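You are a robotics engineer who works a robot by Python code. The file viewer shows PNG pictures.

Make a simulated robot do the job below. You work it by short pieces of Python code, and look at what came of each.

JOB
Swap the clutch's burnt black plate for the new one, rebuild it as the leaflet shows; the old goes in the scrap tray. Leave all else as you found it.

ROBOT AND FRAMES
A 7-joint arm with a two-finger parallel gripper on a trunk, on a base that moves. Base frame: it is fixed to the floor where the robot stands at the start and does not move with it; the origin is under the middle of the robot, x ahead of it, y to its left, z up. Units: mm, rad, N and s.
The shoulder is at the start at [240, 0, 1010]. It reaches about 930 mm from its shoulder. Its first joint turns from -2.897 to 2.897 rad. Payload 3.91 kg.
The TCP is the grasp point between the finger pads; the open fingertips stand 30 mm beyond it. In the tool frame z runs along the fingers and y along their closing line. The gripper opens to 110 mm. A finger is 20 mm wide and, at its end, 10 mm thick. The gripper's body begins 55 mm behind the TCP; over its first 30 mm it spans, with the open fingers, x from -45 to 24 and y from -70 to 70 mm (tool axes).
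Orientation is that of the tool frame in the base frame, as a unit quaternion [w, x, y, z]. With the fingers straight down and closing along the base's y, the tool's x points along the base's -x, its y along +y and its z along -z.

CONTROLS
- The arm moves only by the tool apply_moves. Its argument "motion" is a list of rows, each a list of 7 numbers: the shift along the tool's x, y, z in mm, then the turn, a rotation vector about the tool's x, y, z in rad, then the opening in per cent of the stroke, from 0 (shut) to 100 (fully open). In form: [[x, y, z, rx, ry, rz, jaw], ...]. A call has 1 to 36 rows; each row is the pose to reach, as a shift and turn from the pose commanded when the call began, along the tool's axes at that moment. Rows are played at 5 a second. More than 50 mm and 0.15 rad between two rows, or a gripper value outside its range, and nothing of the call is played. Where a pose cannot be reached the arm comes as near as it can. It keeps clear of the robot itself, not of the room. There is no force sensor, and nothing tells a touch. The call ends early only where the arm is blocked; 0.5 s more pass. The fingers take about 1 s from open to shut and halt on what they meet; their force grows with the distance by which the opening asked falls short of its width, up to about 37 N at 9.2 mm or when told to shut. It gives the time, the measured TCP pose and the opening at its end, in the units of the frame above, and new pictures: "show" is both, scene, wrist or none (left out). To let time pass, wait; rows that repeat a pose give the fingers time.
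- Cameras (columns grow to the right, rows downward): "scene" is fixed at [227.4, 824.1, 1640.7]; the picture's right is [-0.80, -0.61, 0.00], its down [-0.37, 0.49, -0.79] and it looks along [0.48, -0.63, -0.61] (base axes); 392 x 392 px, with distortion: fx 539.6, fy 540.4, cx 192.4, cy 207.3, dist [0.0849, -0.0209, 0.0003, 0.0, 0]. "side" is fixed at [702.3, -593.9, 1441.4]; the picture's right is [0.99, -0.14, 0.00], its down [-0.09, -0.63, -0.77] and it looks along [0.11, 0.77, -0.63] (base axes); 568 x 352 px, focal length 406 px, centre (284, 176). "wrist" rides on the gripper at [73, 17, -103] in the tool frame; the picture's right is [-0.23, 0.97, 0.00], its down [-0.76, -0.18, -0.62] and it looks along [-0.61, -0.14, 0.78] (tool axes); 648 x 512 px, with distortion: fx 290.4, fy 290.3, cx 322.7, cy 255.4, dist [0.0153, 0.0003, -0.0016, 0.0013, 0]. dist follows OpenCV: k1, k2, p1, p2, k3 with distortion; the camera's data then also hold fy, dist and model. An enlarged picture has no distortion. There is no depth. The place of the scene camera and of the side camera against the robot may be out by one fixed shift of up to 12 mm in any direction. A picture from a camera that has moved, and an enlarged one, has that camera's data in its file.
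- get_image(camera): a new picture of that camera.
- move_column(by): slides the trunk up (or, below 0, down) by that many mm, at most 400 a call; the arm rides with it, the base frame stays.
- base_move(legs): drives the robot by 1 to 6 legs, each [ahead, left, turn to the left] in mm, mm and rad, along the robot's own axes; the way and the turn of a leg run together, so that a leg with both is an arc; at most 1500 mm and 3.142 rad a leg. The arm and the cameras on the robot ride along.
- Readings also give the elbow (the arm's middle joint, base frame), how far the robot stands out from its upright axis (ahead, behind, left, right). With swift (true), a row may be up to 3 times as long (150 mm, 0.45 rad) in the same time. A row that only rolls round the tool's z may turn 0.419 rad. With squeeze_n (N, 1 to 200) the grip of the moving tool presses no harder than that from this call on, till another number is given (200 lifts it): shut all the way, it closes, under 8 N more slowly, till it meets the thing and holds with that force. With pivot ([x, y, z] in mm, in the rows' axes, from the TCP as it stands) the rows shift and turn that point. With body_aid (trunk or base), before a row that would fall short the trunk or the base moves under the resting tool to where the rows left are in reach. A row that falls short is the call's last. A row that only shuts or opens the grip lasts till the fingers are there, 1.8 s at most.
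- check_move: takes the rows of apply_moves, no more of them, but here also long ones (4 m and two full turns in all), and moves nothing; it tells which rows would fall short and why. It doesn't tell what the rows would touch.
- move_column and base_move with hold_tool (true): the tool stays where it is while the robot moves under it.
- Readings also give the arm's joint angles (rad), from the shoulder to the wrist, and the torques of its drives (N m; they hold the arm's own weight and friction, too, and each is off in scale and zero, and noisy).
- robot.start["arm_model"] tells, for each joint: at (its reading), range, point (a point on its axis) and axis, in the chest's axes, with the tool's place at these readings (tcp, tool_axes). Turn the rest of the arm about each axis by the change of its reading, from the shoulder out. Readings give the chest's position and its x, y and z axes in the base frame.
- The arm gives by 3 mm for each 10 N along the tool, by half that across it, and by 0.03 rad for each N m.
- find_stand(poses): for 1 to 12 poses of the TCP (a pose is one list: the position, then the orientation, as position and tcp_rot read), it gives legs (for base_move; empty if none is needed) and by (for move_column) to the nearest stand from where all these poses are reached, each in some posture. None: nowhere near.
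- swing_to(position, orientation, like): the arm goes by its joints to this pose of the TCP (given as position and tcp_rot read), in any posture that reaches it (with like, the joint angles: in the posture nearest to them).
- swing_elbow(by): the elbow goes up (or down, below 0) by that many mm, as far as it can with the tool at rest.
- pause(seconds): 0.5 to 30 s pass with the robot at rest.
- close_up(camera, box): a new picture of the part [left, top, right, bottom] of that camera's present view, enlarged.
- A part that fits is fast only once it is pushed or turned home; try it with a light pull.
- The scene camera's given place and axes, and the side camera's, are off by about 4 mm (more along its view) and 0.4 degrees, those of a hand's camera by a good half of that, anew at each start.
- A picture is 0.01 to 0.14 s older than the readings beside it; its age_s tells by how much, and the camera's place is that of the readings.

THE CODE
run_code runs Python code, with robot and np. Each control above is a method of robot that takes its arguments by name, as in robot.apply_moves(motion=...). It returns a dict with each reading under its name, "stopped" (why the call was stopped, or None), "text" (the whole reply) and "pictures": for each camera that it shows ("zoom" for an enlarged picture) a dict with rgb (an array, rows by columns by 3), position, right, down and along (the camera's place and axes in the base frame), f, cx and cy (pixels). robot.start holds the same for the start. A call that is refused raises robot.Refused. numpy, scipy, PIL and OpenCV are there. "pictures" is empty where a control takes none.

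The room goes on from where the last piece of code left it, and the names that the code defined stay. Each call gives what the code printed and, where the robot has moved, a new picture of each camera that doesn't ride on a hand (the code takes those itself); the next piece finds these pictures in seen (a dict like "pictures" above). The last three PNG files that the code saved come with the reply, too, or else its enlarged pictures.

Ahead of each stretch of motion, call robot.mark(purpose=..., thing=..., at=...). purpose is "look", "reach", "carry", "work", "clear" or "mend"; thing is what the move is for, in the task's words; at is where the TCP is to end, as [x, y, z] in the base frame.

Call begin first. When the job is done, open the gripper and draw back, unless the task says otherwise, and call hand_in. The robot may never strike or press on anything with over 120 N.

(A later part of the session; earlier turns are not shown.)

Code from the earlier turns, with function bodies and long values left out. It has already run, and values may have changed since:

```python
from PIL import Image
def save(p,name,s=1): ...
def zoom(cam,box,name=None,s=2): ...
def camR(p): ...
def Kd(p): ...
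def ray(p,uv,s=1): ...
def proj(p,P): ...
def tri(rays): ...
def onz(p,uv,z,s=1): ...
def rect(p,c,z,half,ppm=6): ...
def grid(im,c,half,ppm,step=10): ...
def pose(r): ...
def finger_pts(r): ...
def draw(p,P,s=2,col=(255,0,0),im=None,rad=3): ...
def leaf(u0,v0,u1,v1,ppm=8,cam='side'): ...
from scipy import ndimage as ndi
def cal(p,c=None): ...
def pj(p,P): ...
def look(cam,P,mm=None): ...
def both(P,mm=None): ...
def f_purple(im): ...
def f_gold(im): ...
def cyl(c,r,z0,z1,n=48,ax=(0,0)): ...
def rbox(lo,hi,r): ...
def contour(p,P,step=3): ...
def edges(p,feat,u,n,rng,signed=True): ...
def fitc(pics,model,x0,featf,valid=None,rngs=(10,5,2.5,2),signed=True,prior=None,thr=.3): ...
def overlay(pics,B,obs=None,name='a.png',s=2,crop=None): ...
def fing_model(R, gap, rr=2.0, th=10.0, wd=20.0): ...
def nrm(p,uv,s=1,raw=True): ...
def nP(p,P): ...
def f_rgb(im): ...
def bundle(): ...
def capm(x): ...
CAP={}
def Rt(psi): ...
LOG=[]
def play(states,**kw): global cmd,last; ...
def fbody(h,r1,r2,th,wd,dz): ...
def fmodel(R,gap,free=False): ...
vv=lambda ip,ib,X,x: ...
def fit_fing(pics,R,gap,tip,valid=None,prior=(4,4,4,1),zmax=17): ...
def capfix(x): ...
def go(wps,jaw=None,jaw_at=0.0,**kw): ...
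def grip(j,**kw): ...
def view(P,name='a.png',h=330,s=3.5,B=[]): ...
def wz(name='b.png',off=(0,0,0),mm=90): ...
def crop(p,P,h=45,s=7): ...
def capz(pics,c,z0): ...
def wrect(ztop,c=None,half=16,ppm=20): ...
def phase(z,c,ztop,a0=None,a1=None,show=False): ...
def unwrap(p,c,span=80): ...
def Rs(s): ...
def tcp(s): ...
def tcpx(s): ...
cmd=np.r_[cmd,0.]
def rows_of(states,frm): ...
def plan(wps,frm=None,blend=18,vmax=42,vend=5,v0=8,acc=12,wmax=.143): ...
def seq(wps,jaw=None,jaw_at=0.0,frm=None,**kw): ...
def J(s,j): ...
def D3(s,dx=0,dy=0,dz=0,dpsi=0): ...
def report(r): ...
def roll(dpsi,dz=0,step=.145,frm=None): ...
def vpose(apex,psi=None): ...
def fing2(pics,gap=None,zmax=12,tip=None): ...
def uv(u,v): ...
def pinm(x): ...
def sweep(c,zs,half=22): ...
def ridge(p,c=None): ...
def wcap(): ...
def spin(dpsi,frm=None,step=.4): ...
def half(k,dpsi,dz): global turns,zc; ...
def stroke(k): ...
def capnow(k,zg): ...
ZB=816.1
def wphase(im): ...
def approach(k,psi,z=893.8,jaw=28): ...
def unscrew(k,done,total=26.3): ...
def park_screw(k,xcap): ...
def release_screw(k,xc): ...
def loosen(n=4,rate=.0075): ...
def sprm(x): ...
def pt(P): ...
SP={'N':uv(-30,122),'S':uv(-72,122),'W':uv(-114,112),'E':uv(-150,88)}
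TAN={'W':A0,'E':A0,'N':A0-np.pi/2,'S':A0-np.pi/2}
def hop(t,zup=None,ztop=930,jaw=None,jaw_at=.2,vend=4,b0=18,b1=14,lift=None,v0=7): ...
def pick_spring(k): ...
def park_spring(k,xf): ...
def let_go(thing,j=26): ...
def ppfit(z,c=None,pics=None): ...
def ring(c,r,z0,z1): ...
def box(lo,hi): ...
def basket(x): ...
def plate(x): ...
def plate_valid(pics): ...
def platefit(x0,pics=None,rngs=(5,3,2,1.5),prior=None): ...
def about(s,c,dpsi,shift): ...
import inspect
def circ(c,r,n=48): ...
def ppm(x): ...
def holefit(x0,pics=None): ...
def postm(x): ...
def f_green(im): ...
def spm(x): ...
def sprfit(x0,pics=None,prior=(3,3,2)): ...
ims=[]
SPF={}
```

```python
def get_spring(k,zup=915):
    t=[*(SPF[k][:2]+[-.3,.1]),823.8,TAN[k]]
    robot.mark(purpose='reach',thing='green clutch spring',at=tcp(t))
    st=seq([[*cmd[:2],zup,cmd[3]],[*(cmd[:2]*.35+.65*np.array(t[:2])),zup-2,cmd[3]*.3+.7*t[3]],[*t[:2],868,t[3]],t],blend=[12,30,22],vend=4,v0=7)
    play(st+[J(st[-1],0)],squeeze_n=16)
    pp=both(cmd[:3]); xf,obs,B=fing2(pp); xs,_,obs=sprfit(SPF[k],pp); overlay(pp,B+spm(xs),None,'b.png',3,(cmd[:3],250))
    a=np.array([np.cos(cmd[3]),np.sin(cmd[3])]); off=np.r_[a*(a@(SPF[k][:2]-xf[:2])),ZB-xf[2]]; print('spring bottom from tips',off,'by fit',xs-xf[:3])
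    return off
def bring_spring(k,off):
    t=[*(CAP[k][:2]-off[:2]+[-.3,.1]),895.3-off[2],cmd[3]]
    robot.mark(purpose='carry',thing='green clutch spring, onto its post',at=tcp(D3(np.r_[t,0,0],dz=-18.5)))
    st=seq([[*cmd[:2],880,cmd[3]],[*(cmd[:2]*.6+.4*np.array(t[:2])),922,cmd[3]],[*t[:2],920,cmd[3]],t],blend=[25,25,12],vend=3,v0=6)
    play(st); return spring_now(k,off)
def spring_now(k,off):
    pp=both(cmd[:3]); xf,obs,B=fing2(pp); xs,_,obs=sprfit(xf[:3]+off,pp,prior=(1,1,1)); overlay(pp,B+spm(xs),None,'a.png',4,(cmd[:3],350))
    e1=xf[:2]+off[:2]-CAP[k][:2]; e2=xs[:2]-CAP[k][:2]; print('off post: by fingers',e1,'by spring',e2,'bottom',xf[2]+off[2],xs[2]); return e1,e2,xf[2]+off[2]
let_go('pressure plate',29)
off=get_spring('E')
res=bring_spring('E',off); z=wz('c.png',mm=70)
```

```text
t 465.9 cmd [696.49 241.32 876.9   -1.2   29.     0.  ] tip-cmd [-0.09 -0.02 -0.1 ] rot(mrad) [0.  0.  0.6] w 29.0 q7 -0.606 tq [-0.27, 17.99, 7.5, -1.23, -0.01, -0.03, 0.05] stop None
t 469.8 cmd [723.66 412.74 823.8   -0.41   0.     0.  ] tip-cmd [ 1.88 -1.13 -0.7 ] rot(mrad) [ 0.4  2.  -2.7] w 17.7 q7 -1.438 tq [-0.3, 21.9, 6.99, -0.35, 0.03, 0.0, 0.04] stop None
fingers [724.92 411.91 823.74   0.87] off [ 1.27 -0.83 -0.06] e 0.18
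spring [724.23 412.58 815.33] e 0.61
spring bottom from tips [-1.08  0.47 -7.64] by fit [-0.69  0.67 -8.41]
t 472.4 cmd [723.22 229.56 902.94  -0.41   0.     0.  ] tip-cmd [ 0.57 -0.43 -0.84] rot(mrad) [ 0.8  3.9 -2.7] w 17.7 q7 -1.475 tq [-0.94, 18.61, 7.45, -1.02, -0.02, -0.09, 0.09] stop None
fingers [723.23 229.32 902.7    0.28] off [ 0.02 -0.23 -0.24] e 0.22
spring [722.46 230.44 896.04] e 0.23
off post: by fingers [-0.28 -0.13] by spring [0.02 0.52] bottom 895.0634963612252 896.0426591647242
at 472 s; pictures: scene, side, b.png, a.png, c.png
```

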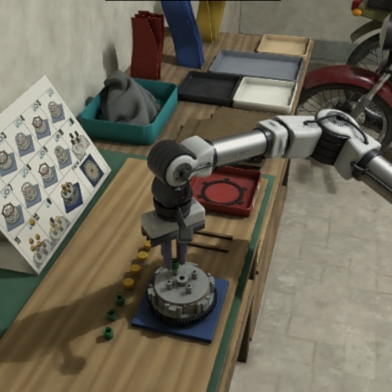

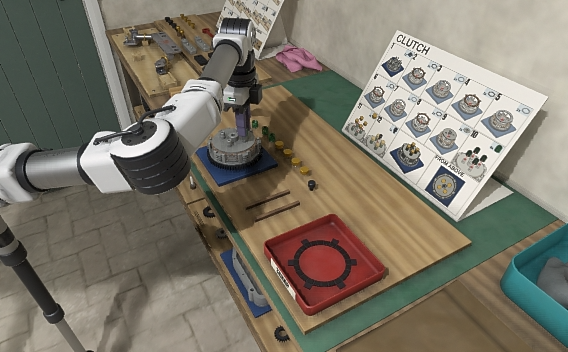

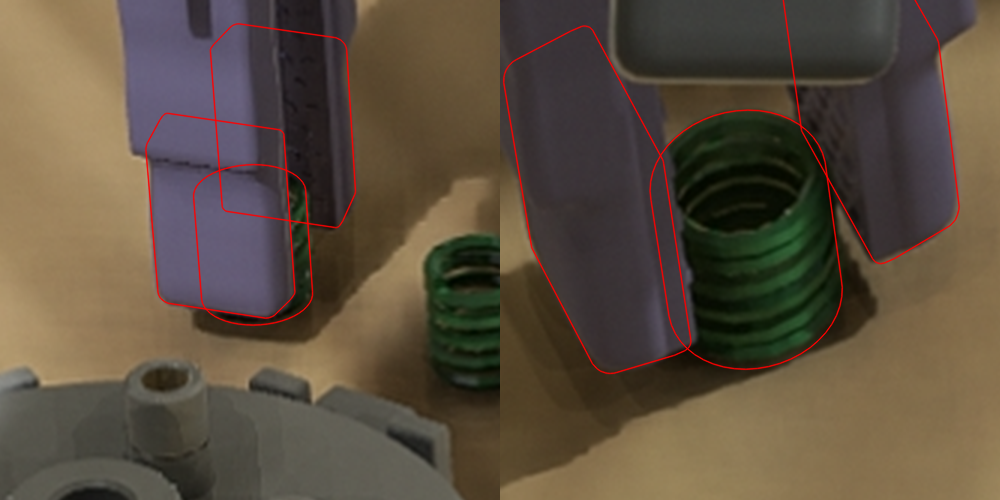

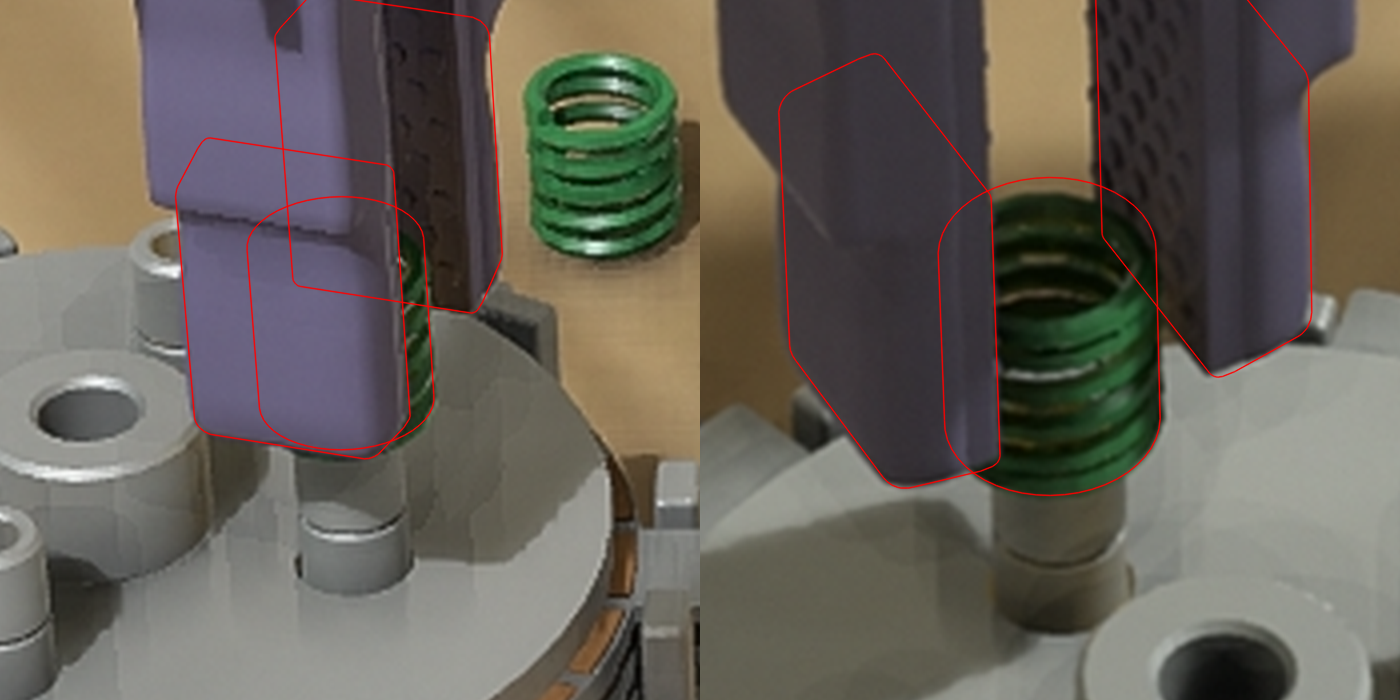

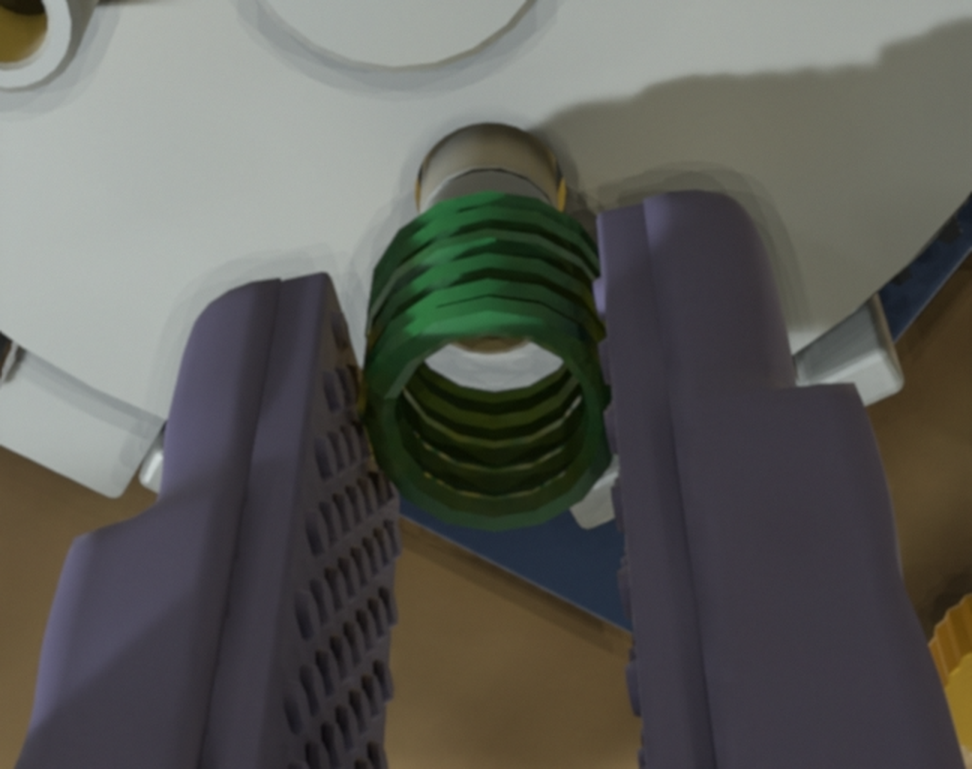

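```python
def seat_spring(k,off,res):
    e=res[0]*.6+res[1]*.4; e=e*(np.linalg.norm(e)>.35); d=res[2]-877.0
    pre=[D3(cmd,-e[0],-e[1],-.5)] if e.any() else []
    play(pre+[D3(cmd,-e[0],-e[1],-z) for z in (1.5,3,5,8,12,15.5,d)])
    return spring_now(k,off)
res=seat_spring('E',off,res); z=wz('c.png',mm=70)
```

```text
t 474.3 cmd [723.22 229.56 884.88  -0.41   0.     0.  ] tip-cmd [-0.67  0.56  0.12] rot(mrad) [ 0.4  2.  -2.7] w 17.4 q7 -1.468 tq [0.1, 18.83, 7.4, -0.67, 0.03, -0.07, 0.06] stop None
fingers [723.23 229.73 885.88   0.34] off [0.01 0.18 1.01] e 0.24
spring [722.34 231.07 878.08] e 0.44
off post: by fingers [-0.29  0.28] by spring [-0.1   1.14] bottom 878.2434738452922 878.0754011643085
at 474 s; pictures: scene, side, a.png, c.png
```

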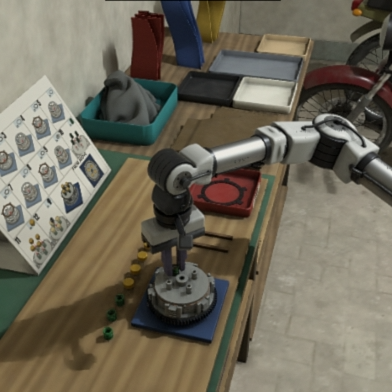

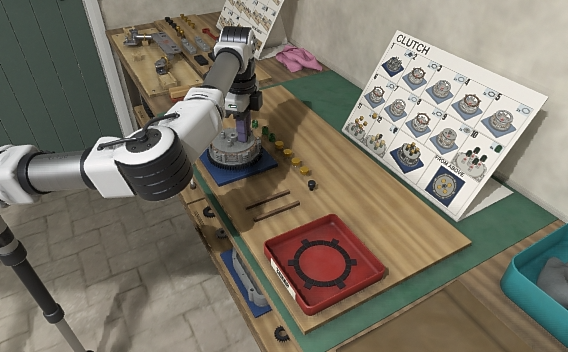

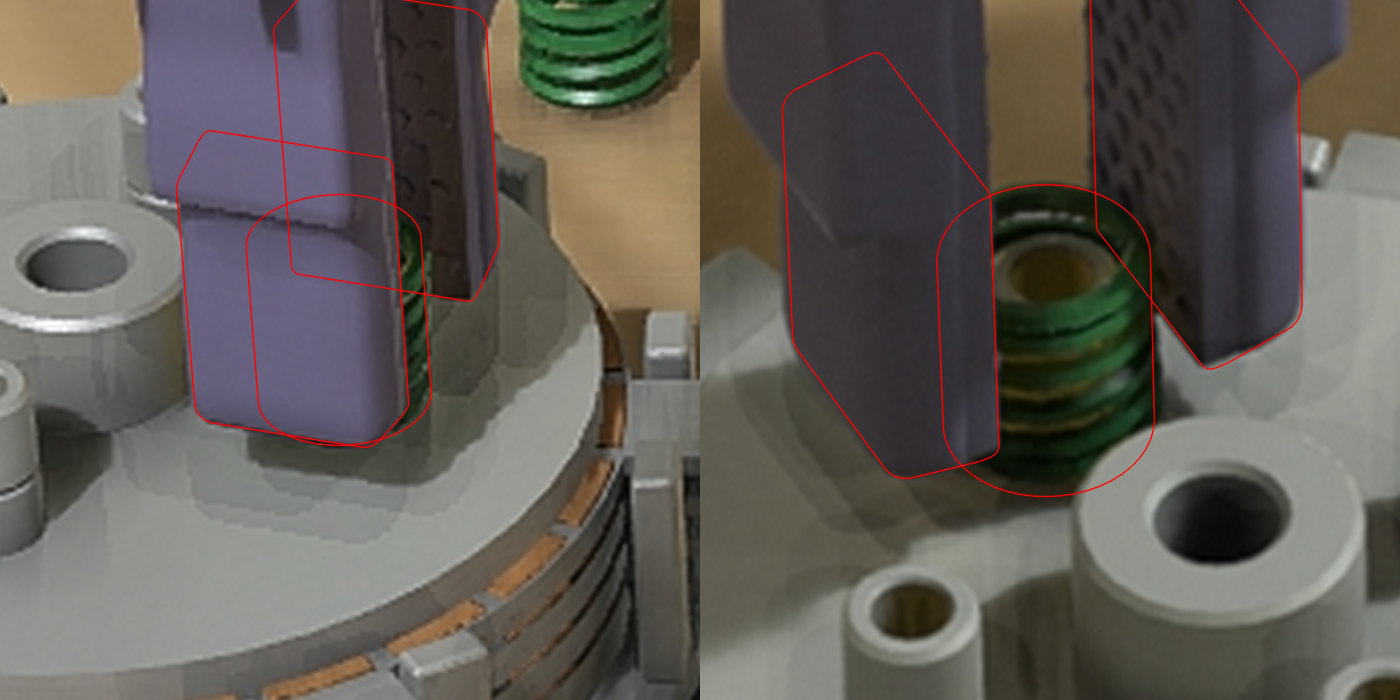

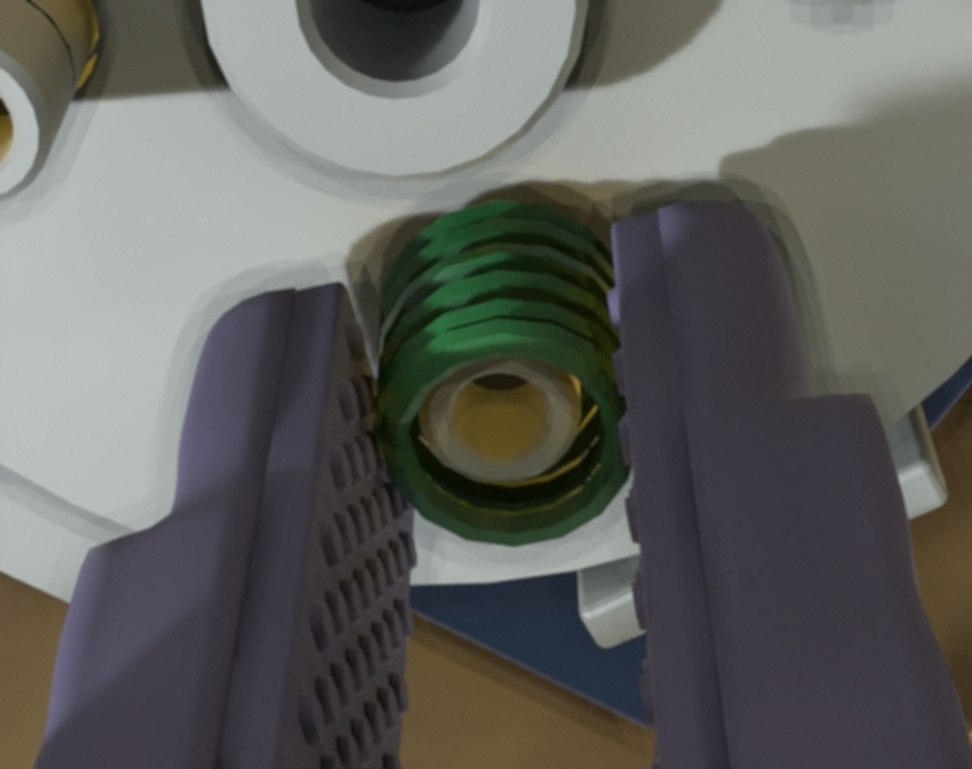

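```python
def drop_spring(res):
    d=np.clip(res[2]-876.9,0,2)
    if d>.5: play([D3(cmd,dz=-d)])
    let_go('green clutch spring',27)
drop_spring(res)
off=get_spring('W')
sprfit([*CAP['E'][:2],876.9])
res=bring_spring('W',off); z=wz('c.png',mm=70)
```

```text
t 474.8 cmd [723.22 229.56 883.53  -0.41   0.     0.  ] tip-cmd [-0.97 -0.04  0.77] rot(mrad) [ 0.4  2.  -2.7] w 17.3 q7 -1.466 tq [-0.4, 18.26, 6.99, -0.82, 0.01, -0.05, 0.05] stop None
t 475.6 cmd [723.22 229.56 883.53  -0.41  27.     0.  ] tip-cmd [ 0.63 -0.14  0.47] rot(mrad) [ 0.4  2.  -2.7] w 27.3 q7 -1.466 tq [-0.37, 18.13, 7.63, -0.86, 0.04, 0.0, 0.0] stop None
t 479.0 cmd [758.45 388.27 823.8   -0.41   0.     0.  ] tip-cmd [-0.81  2.24 -0.4 ] rot(mrad) [ 0.4  2.  -2.7] w 17.2 q7 -1.532 tq [-0.35, 22.65, 6.34, -0.43, 0.1, 0.0, 0.08] stop None
fingers [758.18 389.   824.35   1.78] off [-0.26  0.73  0.55] e 0.21
spring [759.08 389.28 815.57] e 0.52
spring bottom from tips [ 0.78 -0.34 -8.25] by fit [ 0.89  0.28 -8.77]
spring [722.12 230.79 876.72] e 0.36
t 481.5 cmd [670.29 252.42 903.55  -0.41   0.     0.  ] tip-cmd [-0.55  1.5  -0.45] rot(mrad) [ 0.4  2.  -2.7] w 17.2 q7 -1.316 tq [-0.65, 17.56, 7.58, -1.2, 0.02, -0.1, 0.07] stop None
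fingers [670.64 252.81 904.93   0.91] off [0.35 0.4  1.39] e 0.21
spring [671.53 252.58 897.01] e 0.38
off post: by fingers [0.05 0.5 ] by spring [0.16 0.6 ] bottom 896.6861115466982 897.0093153135492
at 481 s; pictures: scene, side, b.png, a.png, c.png
```

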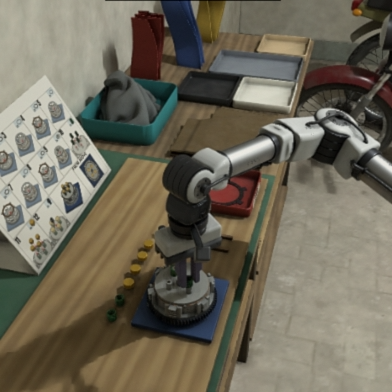

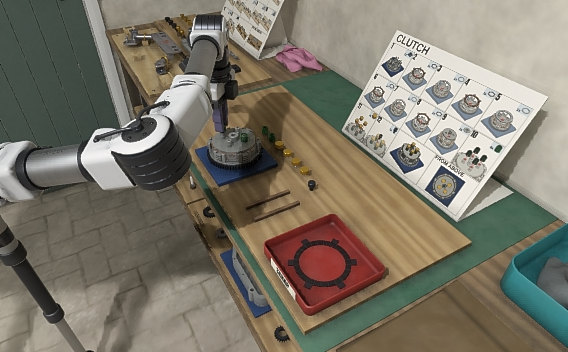

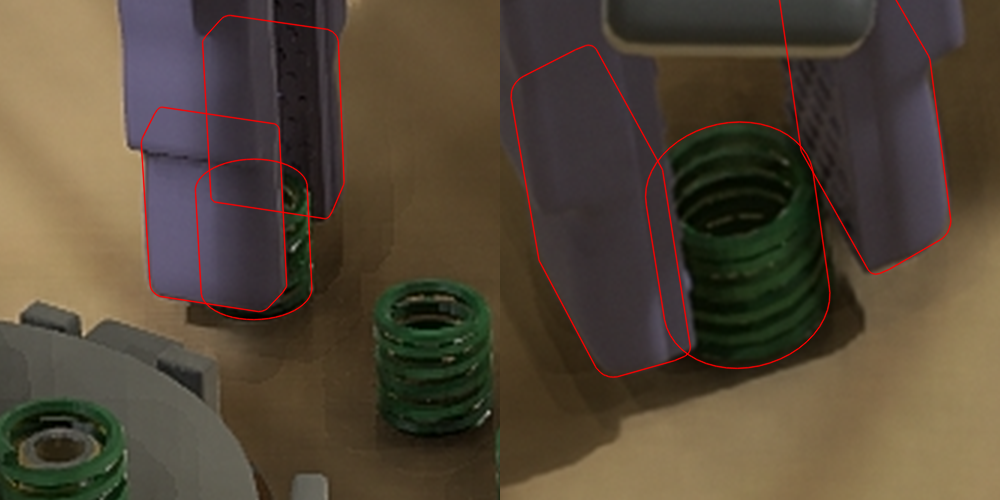

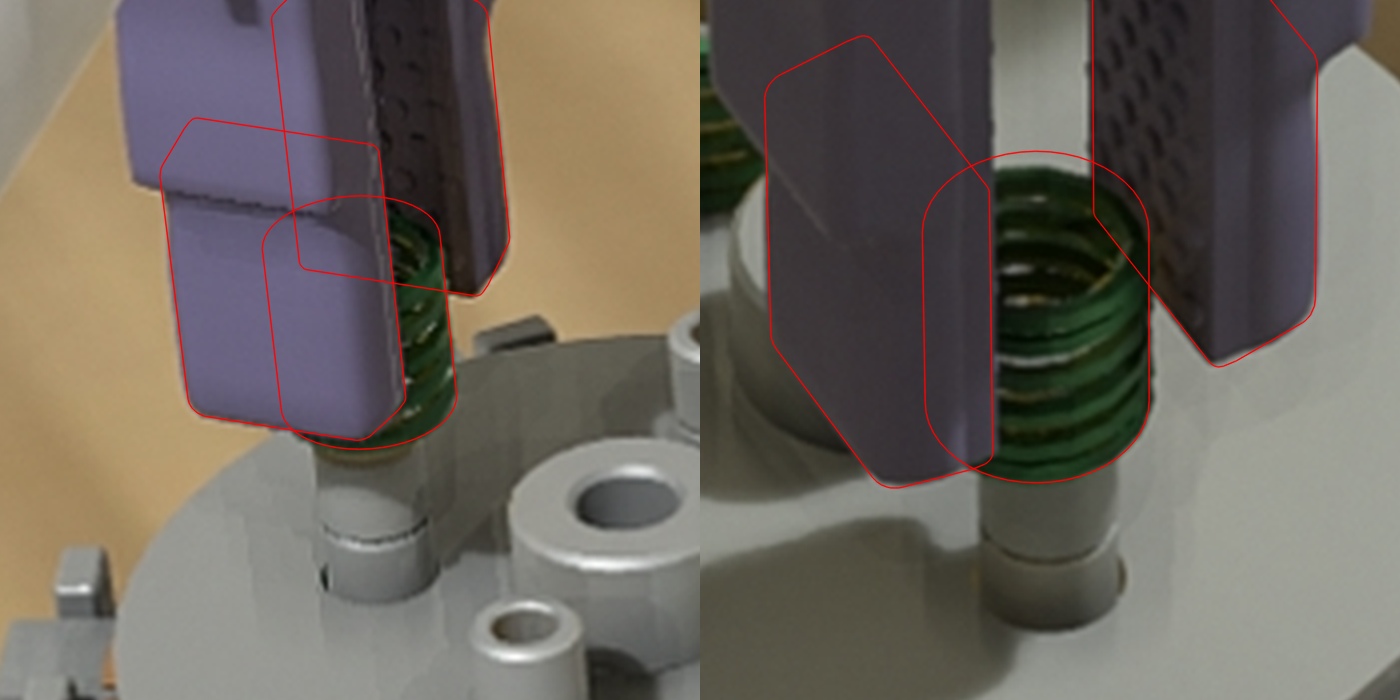

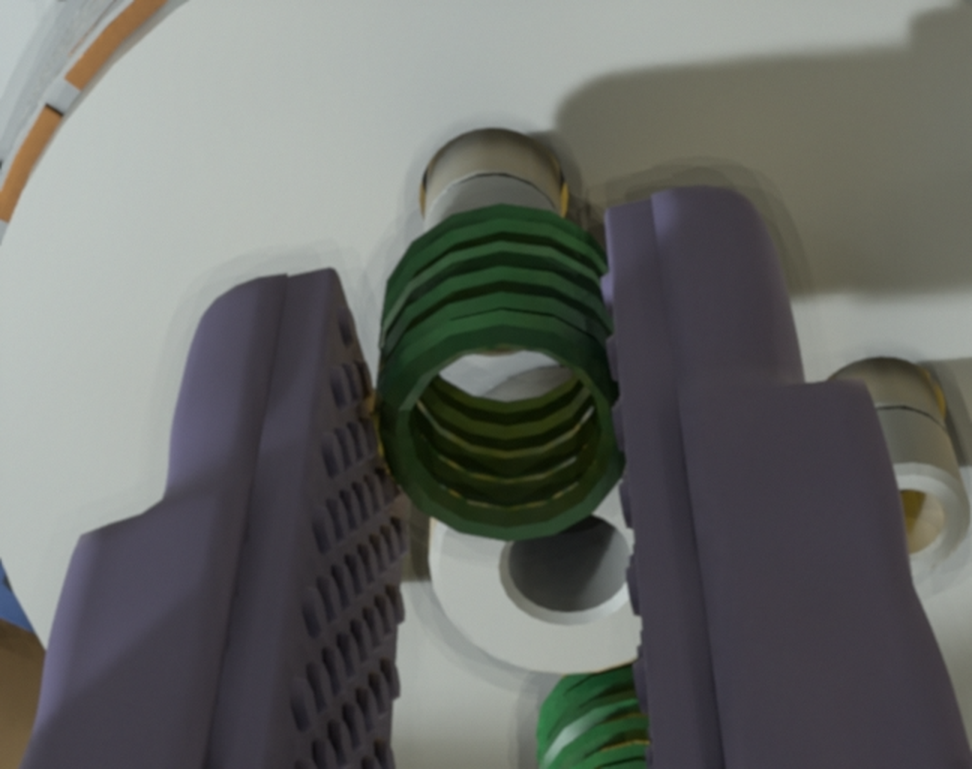

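```python
def seat_spring(k,off,res):
    e=res[0]*.6+res[1]*.4; e=e*(np.linalg.norm(e)>.35); d=res[2]-876.8
    pre=[D3(cmd,-e[0],-e[1],-.5)] if e.any() else []
    play(pre+[D3(cmd,-e[0],-e[1],-z) for z in (1.7,3.2,5.5,9,13,d-2.5,d)])
    return spring_now(k,off)
res=seat_spring('W',off,res); z=wz('c.png',mm=70)
```

```text
t 483.3 cmd [670.2  251.88 883.66  -0.41   0.     0.  ] tip-cmd [-0.25  1.03  1.34] rot(mrad) [ 0.4  2.  -2.7] w 17.1 q7 -1.309 tq [-0.01, 15.35, 5.62, -1.26, -0.15, -0.03, -0.01] stop None
fingers [669.8  251.51 885.9    0.79] off [-0.4  -0.37  2.24] e 0.28
spring [670.61 251.63 878.48] e 0.42
off post: by fingers [-0.79 -0.81] by spring [-0.76 -0.35] bottom 877.6535885197499 878.4804904535356
at 483 s; pictures: scene, side, a.png, c.png
```

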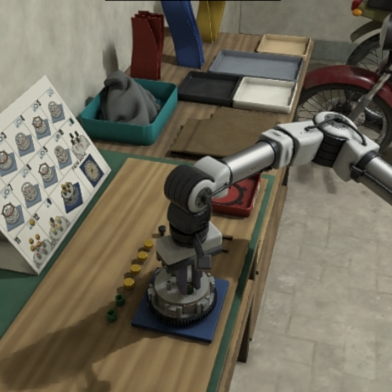

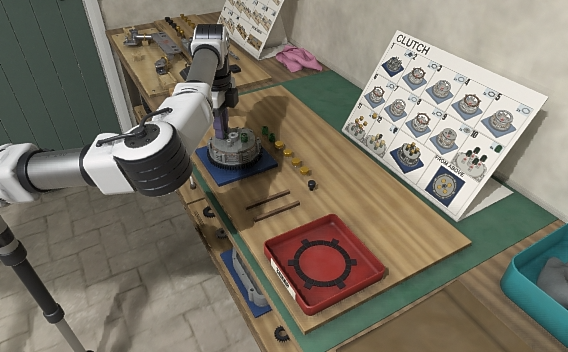

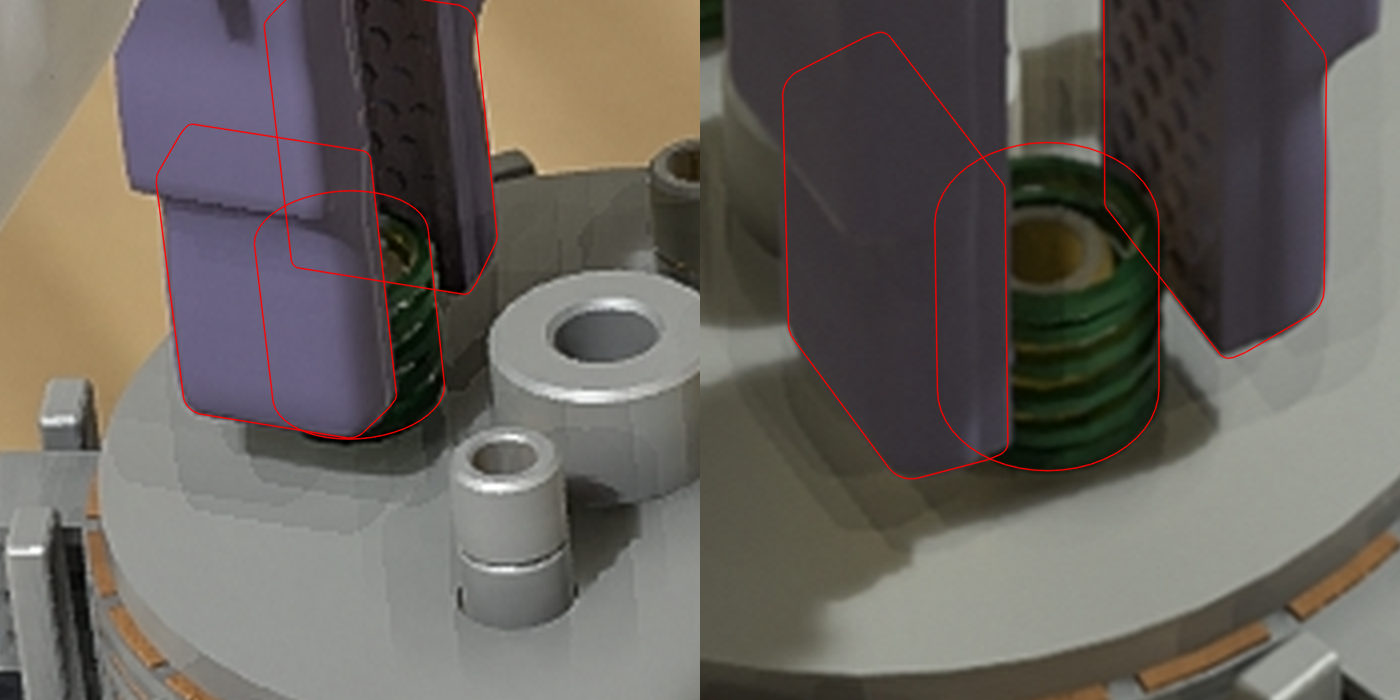

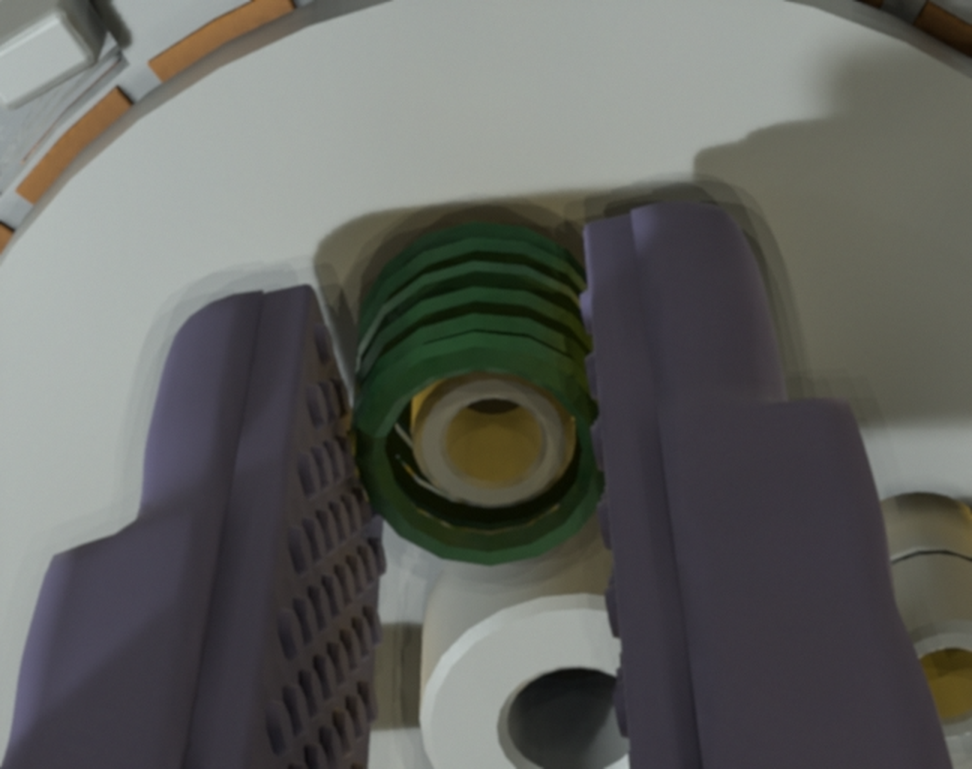

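```python
let_go('green clutch spring',27)
off=get_spring('S',zup=918)
sprfit([*CAP['W'][:2],876.9])
res=bring_spring('S',off); z=wz('c.png',mm=70)
```

```text
t 484.1 cmd [670.2  251.88 883.66  -0.41  27.     0.  ] tip-cmd [-1.45  1.33  0.04] rot(mrad) [ 0.4  2.  -2.7] w 27.1 q7 -1.307 tq [-0.3, 17.39, 7.44, -0.84, -0.02, -0.12, 0.04] stop None
t 488.9 cmd [783.64 352.41 823.8   -1.98   0.     0.  ] tip-cmd [ 0.41 -0.53 -0.8 ] rot(mrad) [-3.9 -5.   1.5] w 16.9 q7 -0.038 tq [-0.41, 23.01, 6.36, -0.71, -0.04, -0.08, 0.02] stop None
fingers [783.67 352.72 824.69   0.54] off [0.03 0.31 0.89] e 0.23
spring [783.58 352.78 815.49] e 0.34
spring bottom from tips [-0.11 -0.24 -8.59] by fit [-0.09  0.07 -9.2 ]
spring [670.7  251.85 877.6 ] e 0.63
t 491.6 cmd [685.39 215.7  903.89  -1.98   0.     0.  ] tip-cmd [-1.5   1.18 -0.09] rot(mrad) [-0.6 -2.8  1.5] w 16.9 q7 0.161 tq [-0.51, 17.18, 7.34, -2.43, -0.02, 0.03, 0.11] stop None
fingers [684.17 216.42 905.37   0.43] off [-1.22  0.72  1.47] e 0.29
spring [684.7  215.4  895.47] e 0.64
off post: by fingers [-1.52  0.82] by spring [-0.88  0.05] bottom 896.7739579160313 895.4677070678057
at 492 s; pictures: scene, side, b.png, a.png, c.png
```

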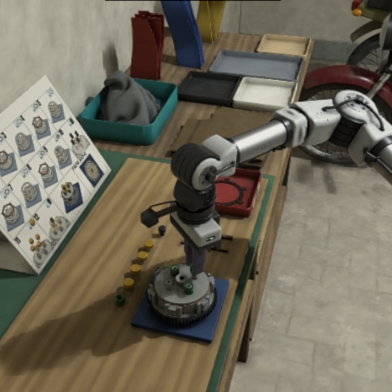

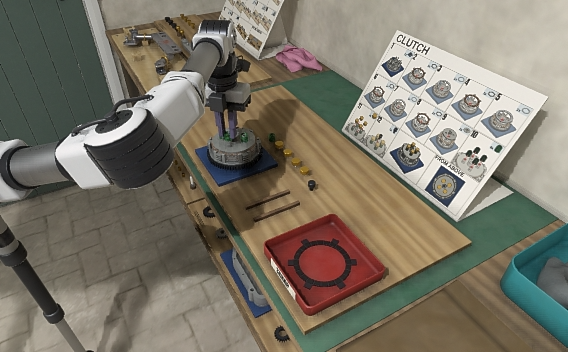

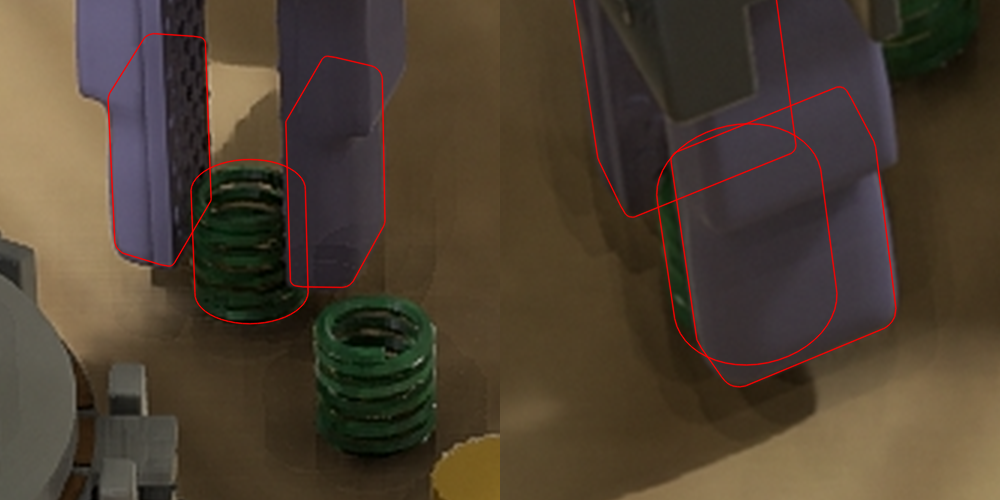

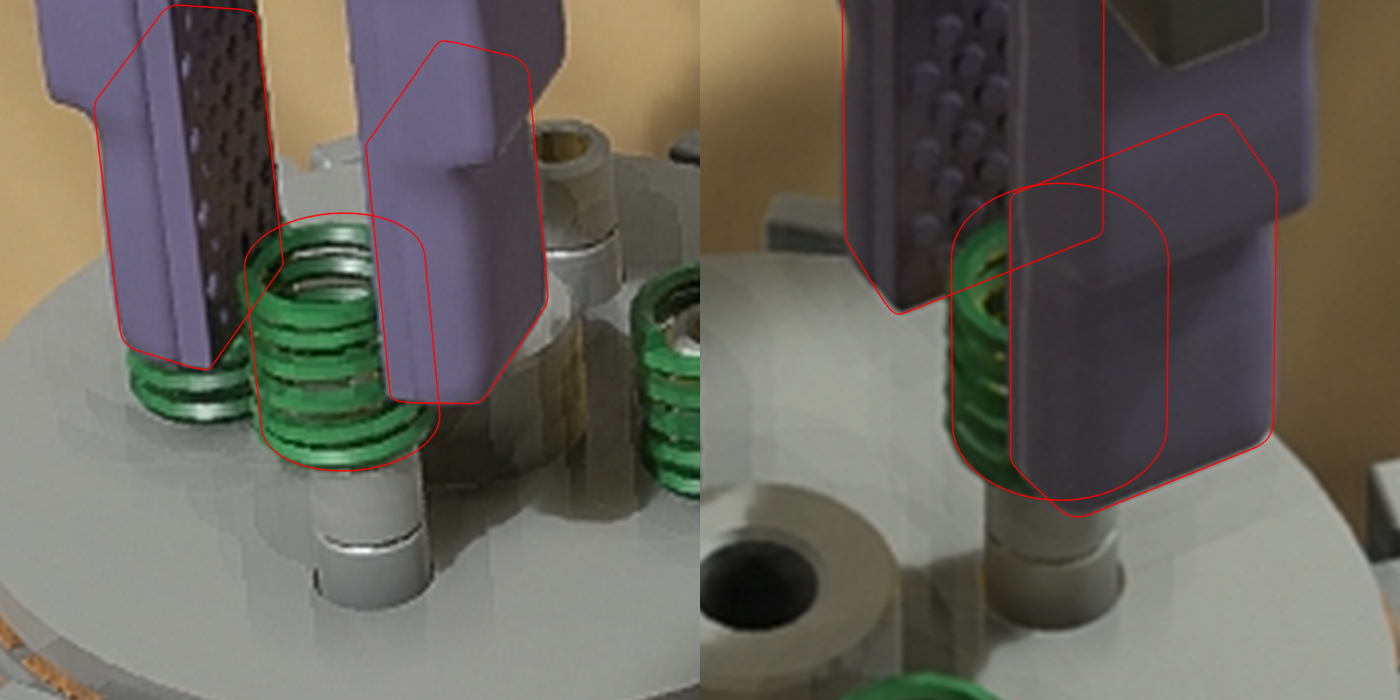

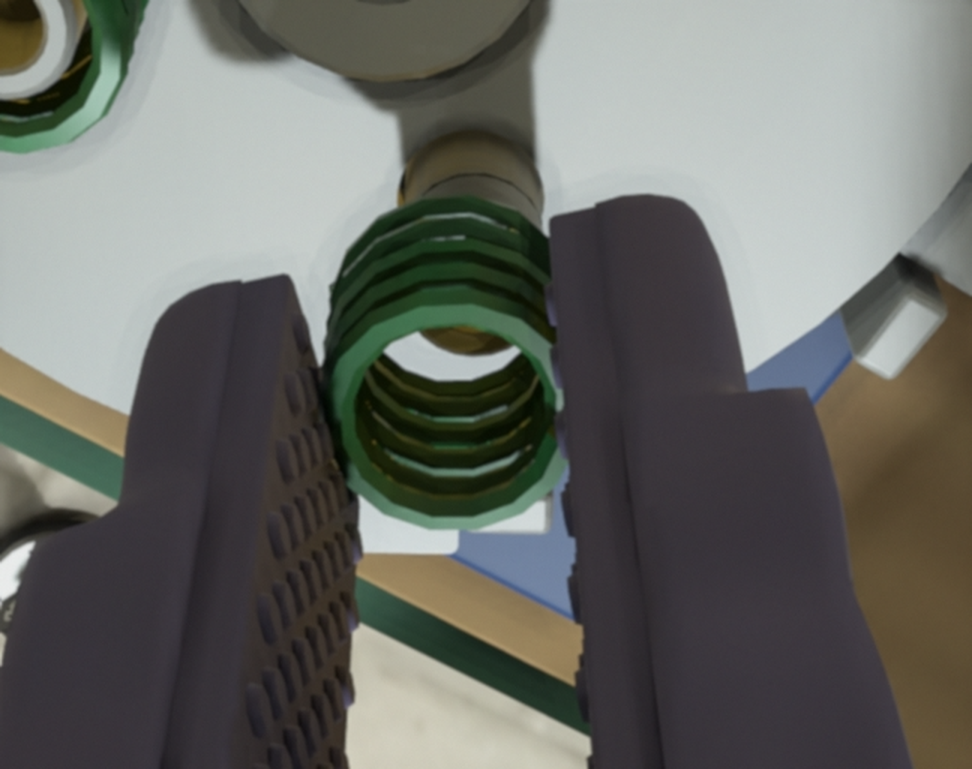

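```python
def centre_spring(k,off,res):
    e=res[0]*.6+res[1]*.4
    if np.linalg.norm(e)>.9:
        play([D3(cmd,-e[0],-e[1],-np.clip(res[2]-895.3,0,2))]); res=spring_now(k,off)
    return res
res=centre_spring('S',off,res)
assert np.linalg.norm(res[0]*.6+res[1]*.4)<.9
res=seat_spring('S',off,res); z=wz('c.png',mm=70)
```

```text
t 492.2 cmd [686.65 215.19 902.42  -1.98   0.     0.  ] tip-cmd [-1.5   1.39  0.78] rot(mrad) [-3.9 -5.   1.5] w 16.9 q7 0.157 tq [-0.55, 16.49, 6.55, -1.77, 0.01, -0.27, 0.07] stop None
fingers [685.53 216.6  904.62   0.22] off [-1.12  1.41  2.2 ] e 0.26
spring [685.76 215.78 894.87] e 0.74
off post: by fingers [-0.16  1.  ] by spring [0.18 0.43] bottom 896.021962490419 894.8727410442447
t 494.0 cmd [686.68 214.42 883.2   -1.98   0.     0.  ] tip-cmd [-1.21  0.95  3.7 ] rot(mrad) [-1.2 -5.5  1.5] w 16.9 q7 0.161 tq [-1.02, 14.13, 4.34, -1.23, -0.08, -0.09, 0.11] stop None
fingers [686.18 214.9  887.97   0.49] off [-0.5   0.48  4.77] e 0.22
spring [686.19 214.25 878.12] e 0.50
off post: by fingers [ 0.49 -0.7 ] by spring [ 0.61 -1.11] bottom 879.3758077202334 878.1163603153976
at 494 s; pictures: scene, side, a.png, c.png
```

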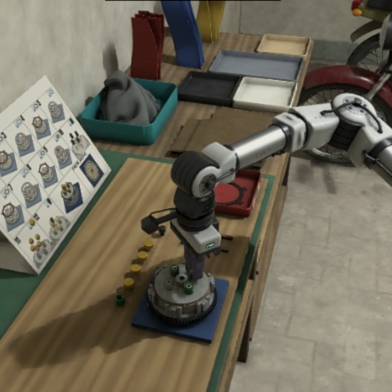

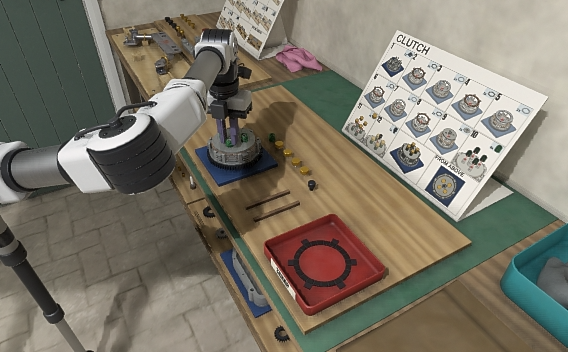

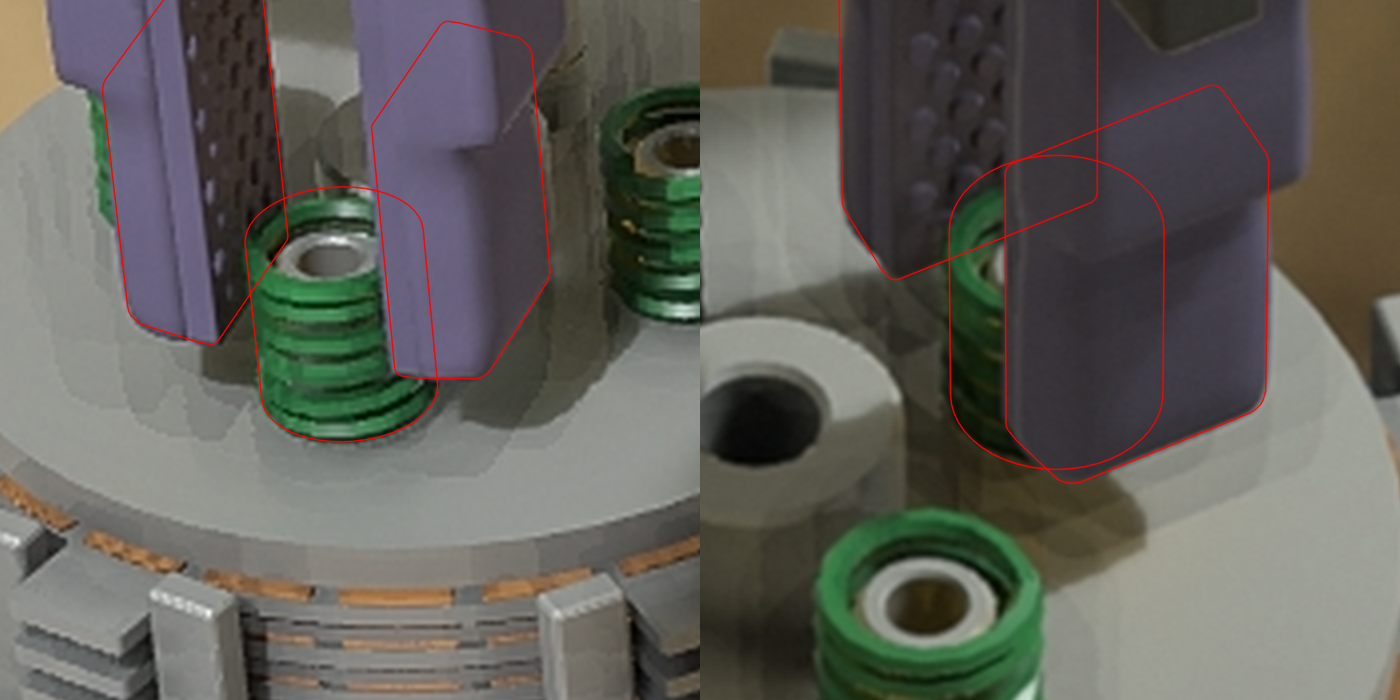

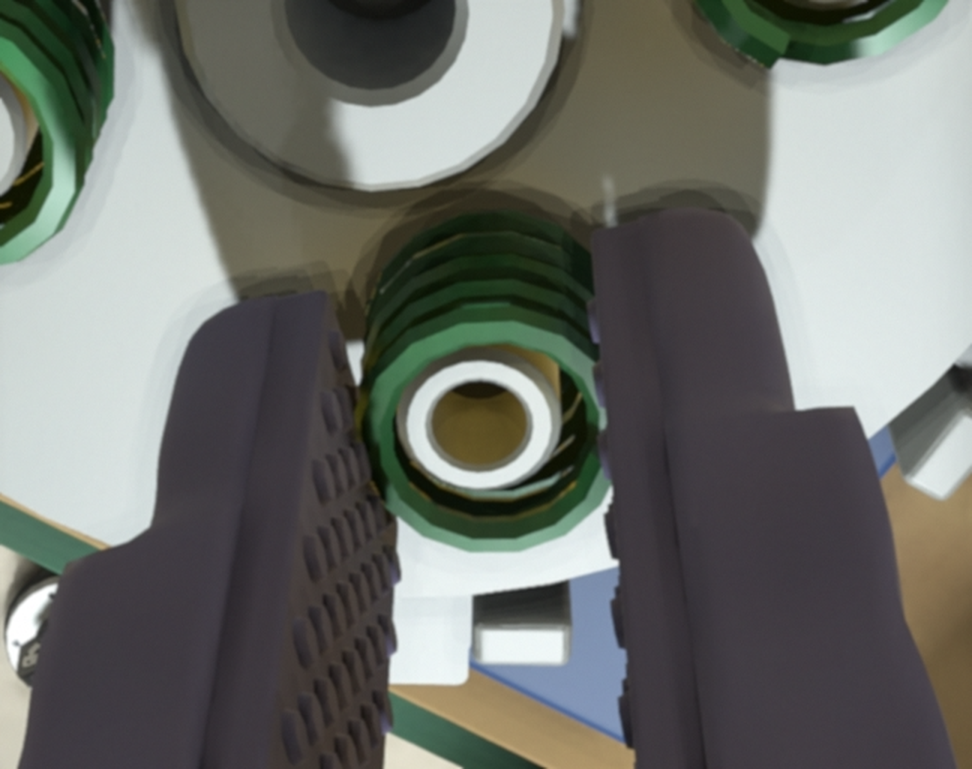

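```python
let_go('green clutch spring',27)
off=get_spring('N',zup=916)
x,pics,obs=sprfit([*CAP['S'][:2],876.9]); 
res=bring_spring('N',off); z=wz('c.png',mm=70)
```

```text
t 494.8 cmd [686.68 214.42 883.2   -1.98  27.     0.  ] tip-cmd [-0.68  0.87 -0.7 ] rot(mrad) [-7.2  0.1 -0.2] w 26.6 q7 0.161 tq [0.13, 17.62, 7.54, -1.81, 0.02, -0.01, 0.07] stop None
t 498.3 cmd [798.33 313.96 823.8   -1.98   0.     0.  ] tip-cmd [-0.85 -0.28  0.4 ] rot(mrad) [-0.6 -2.8  1.5] w 16.5 q7 -0.079 tq [-0.33, 22.4, 6.46, -1.26, -0.01, -0.05, 0.03] stop None
fingers [797.8  314.17 824.05   1.14] off [-0.53  0.21  0.25] e 0.24
spring [797.79 314.37 815.62] e 0.53
spring bottom from tips [ 0.02  0.04 -7.95] by fit [-0.01  0.2  -8.42]
spring [686.25 214.61 877.84] e 0.46
t 500.5 cmd [707.88 266.46 903.25  -1.98   0.     0.  ] tip-cmd [ 0.66  0.79 -1.65] rot(mrad) [-1.7 -1.1  1.5] w 16.5 q7 0.136 tq [-0.19, 18.15, 6.89, -1.58, -0.05, -0.02, 0.0] stop None
fingers [708.54 266.93 903.67   0.59] off [0.66 0.46 0.43] e 0.25
spring [708.59 266.87 895.42] e 0.44
off post: by fingers [0.36 0.56] by spring [0.39 0.46] bottom 895.7266965465271 895.4155496707856
at 501 s; pictures: scene, side, b.png, a.png, c.png
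```

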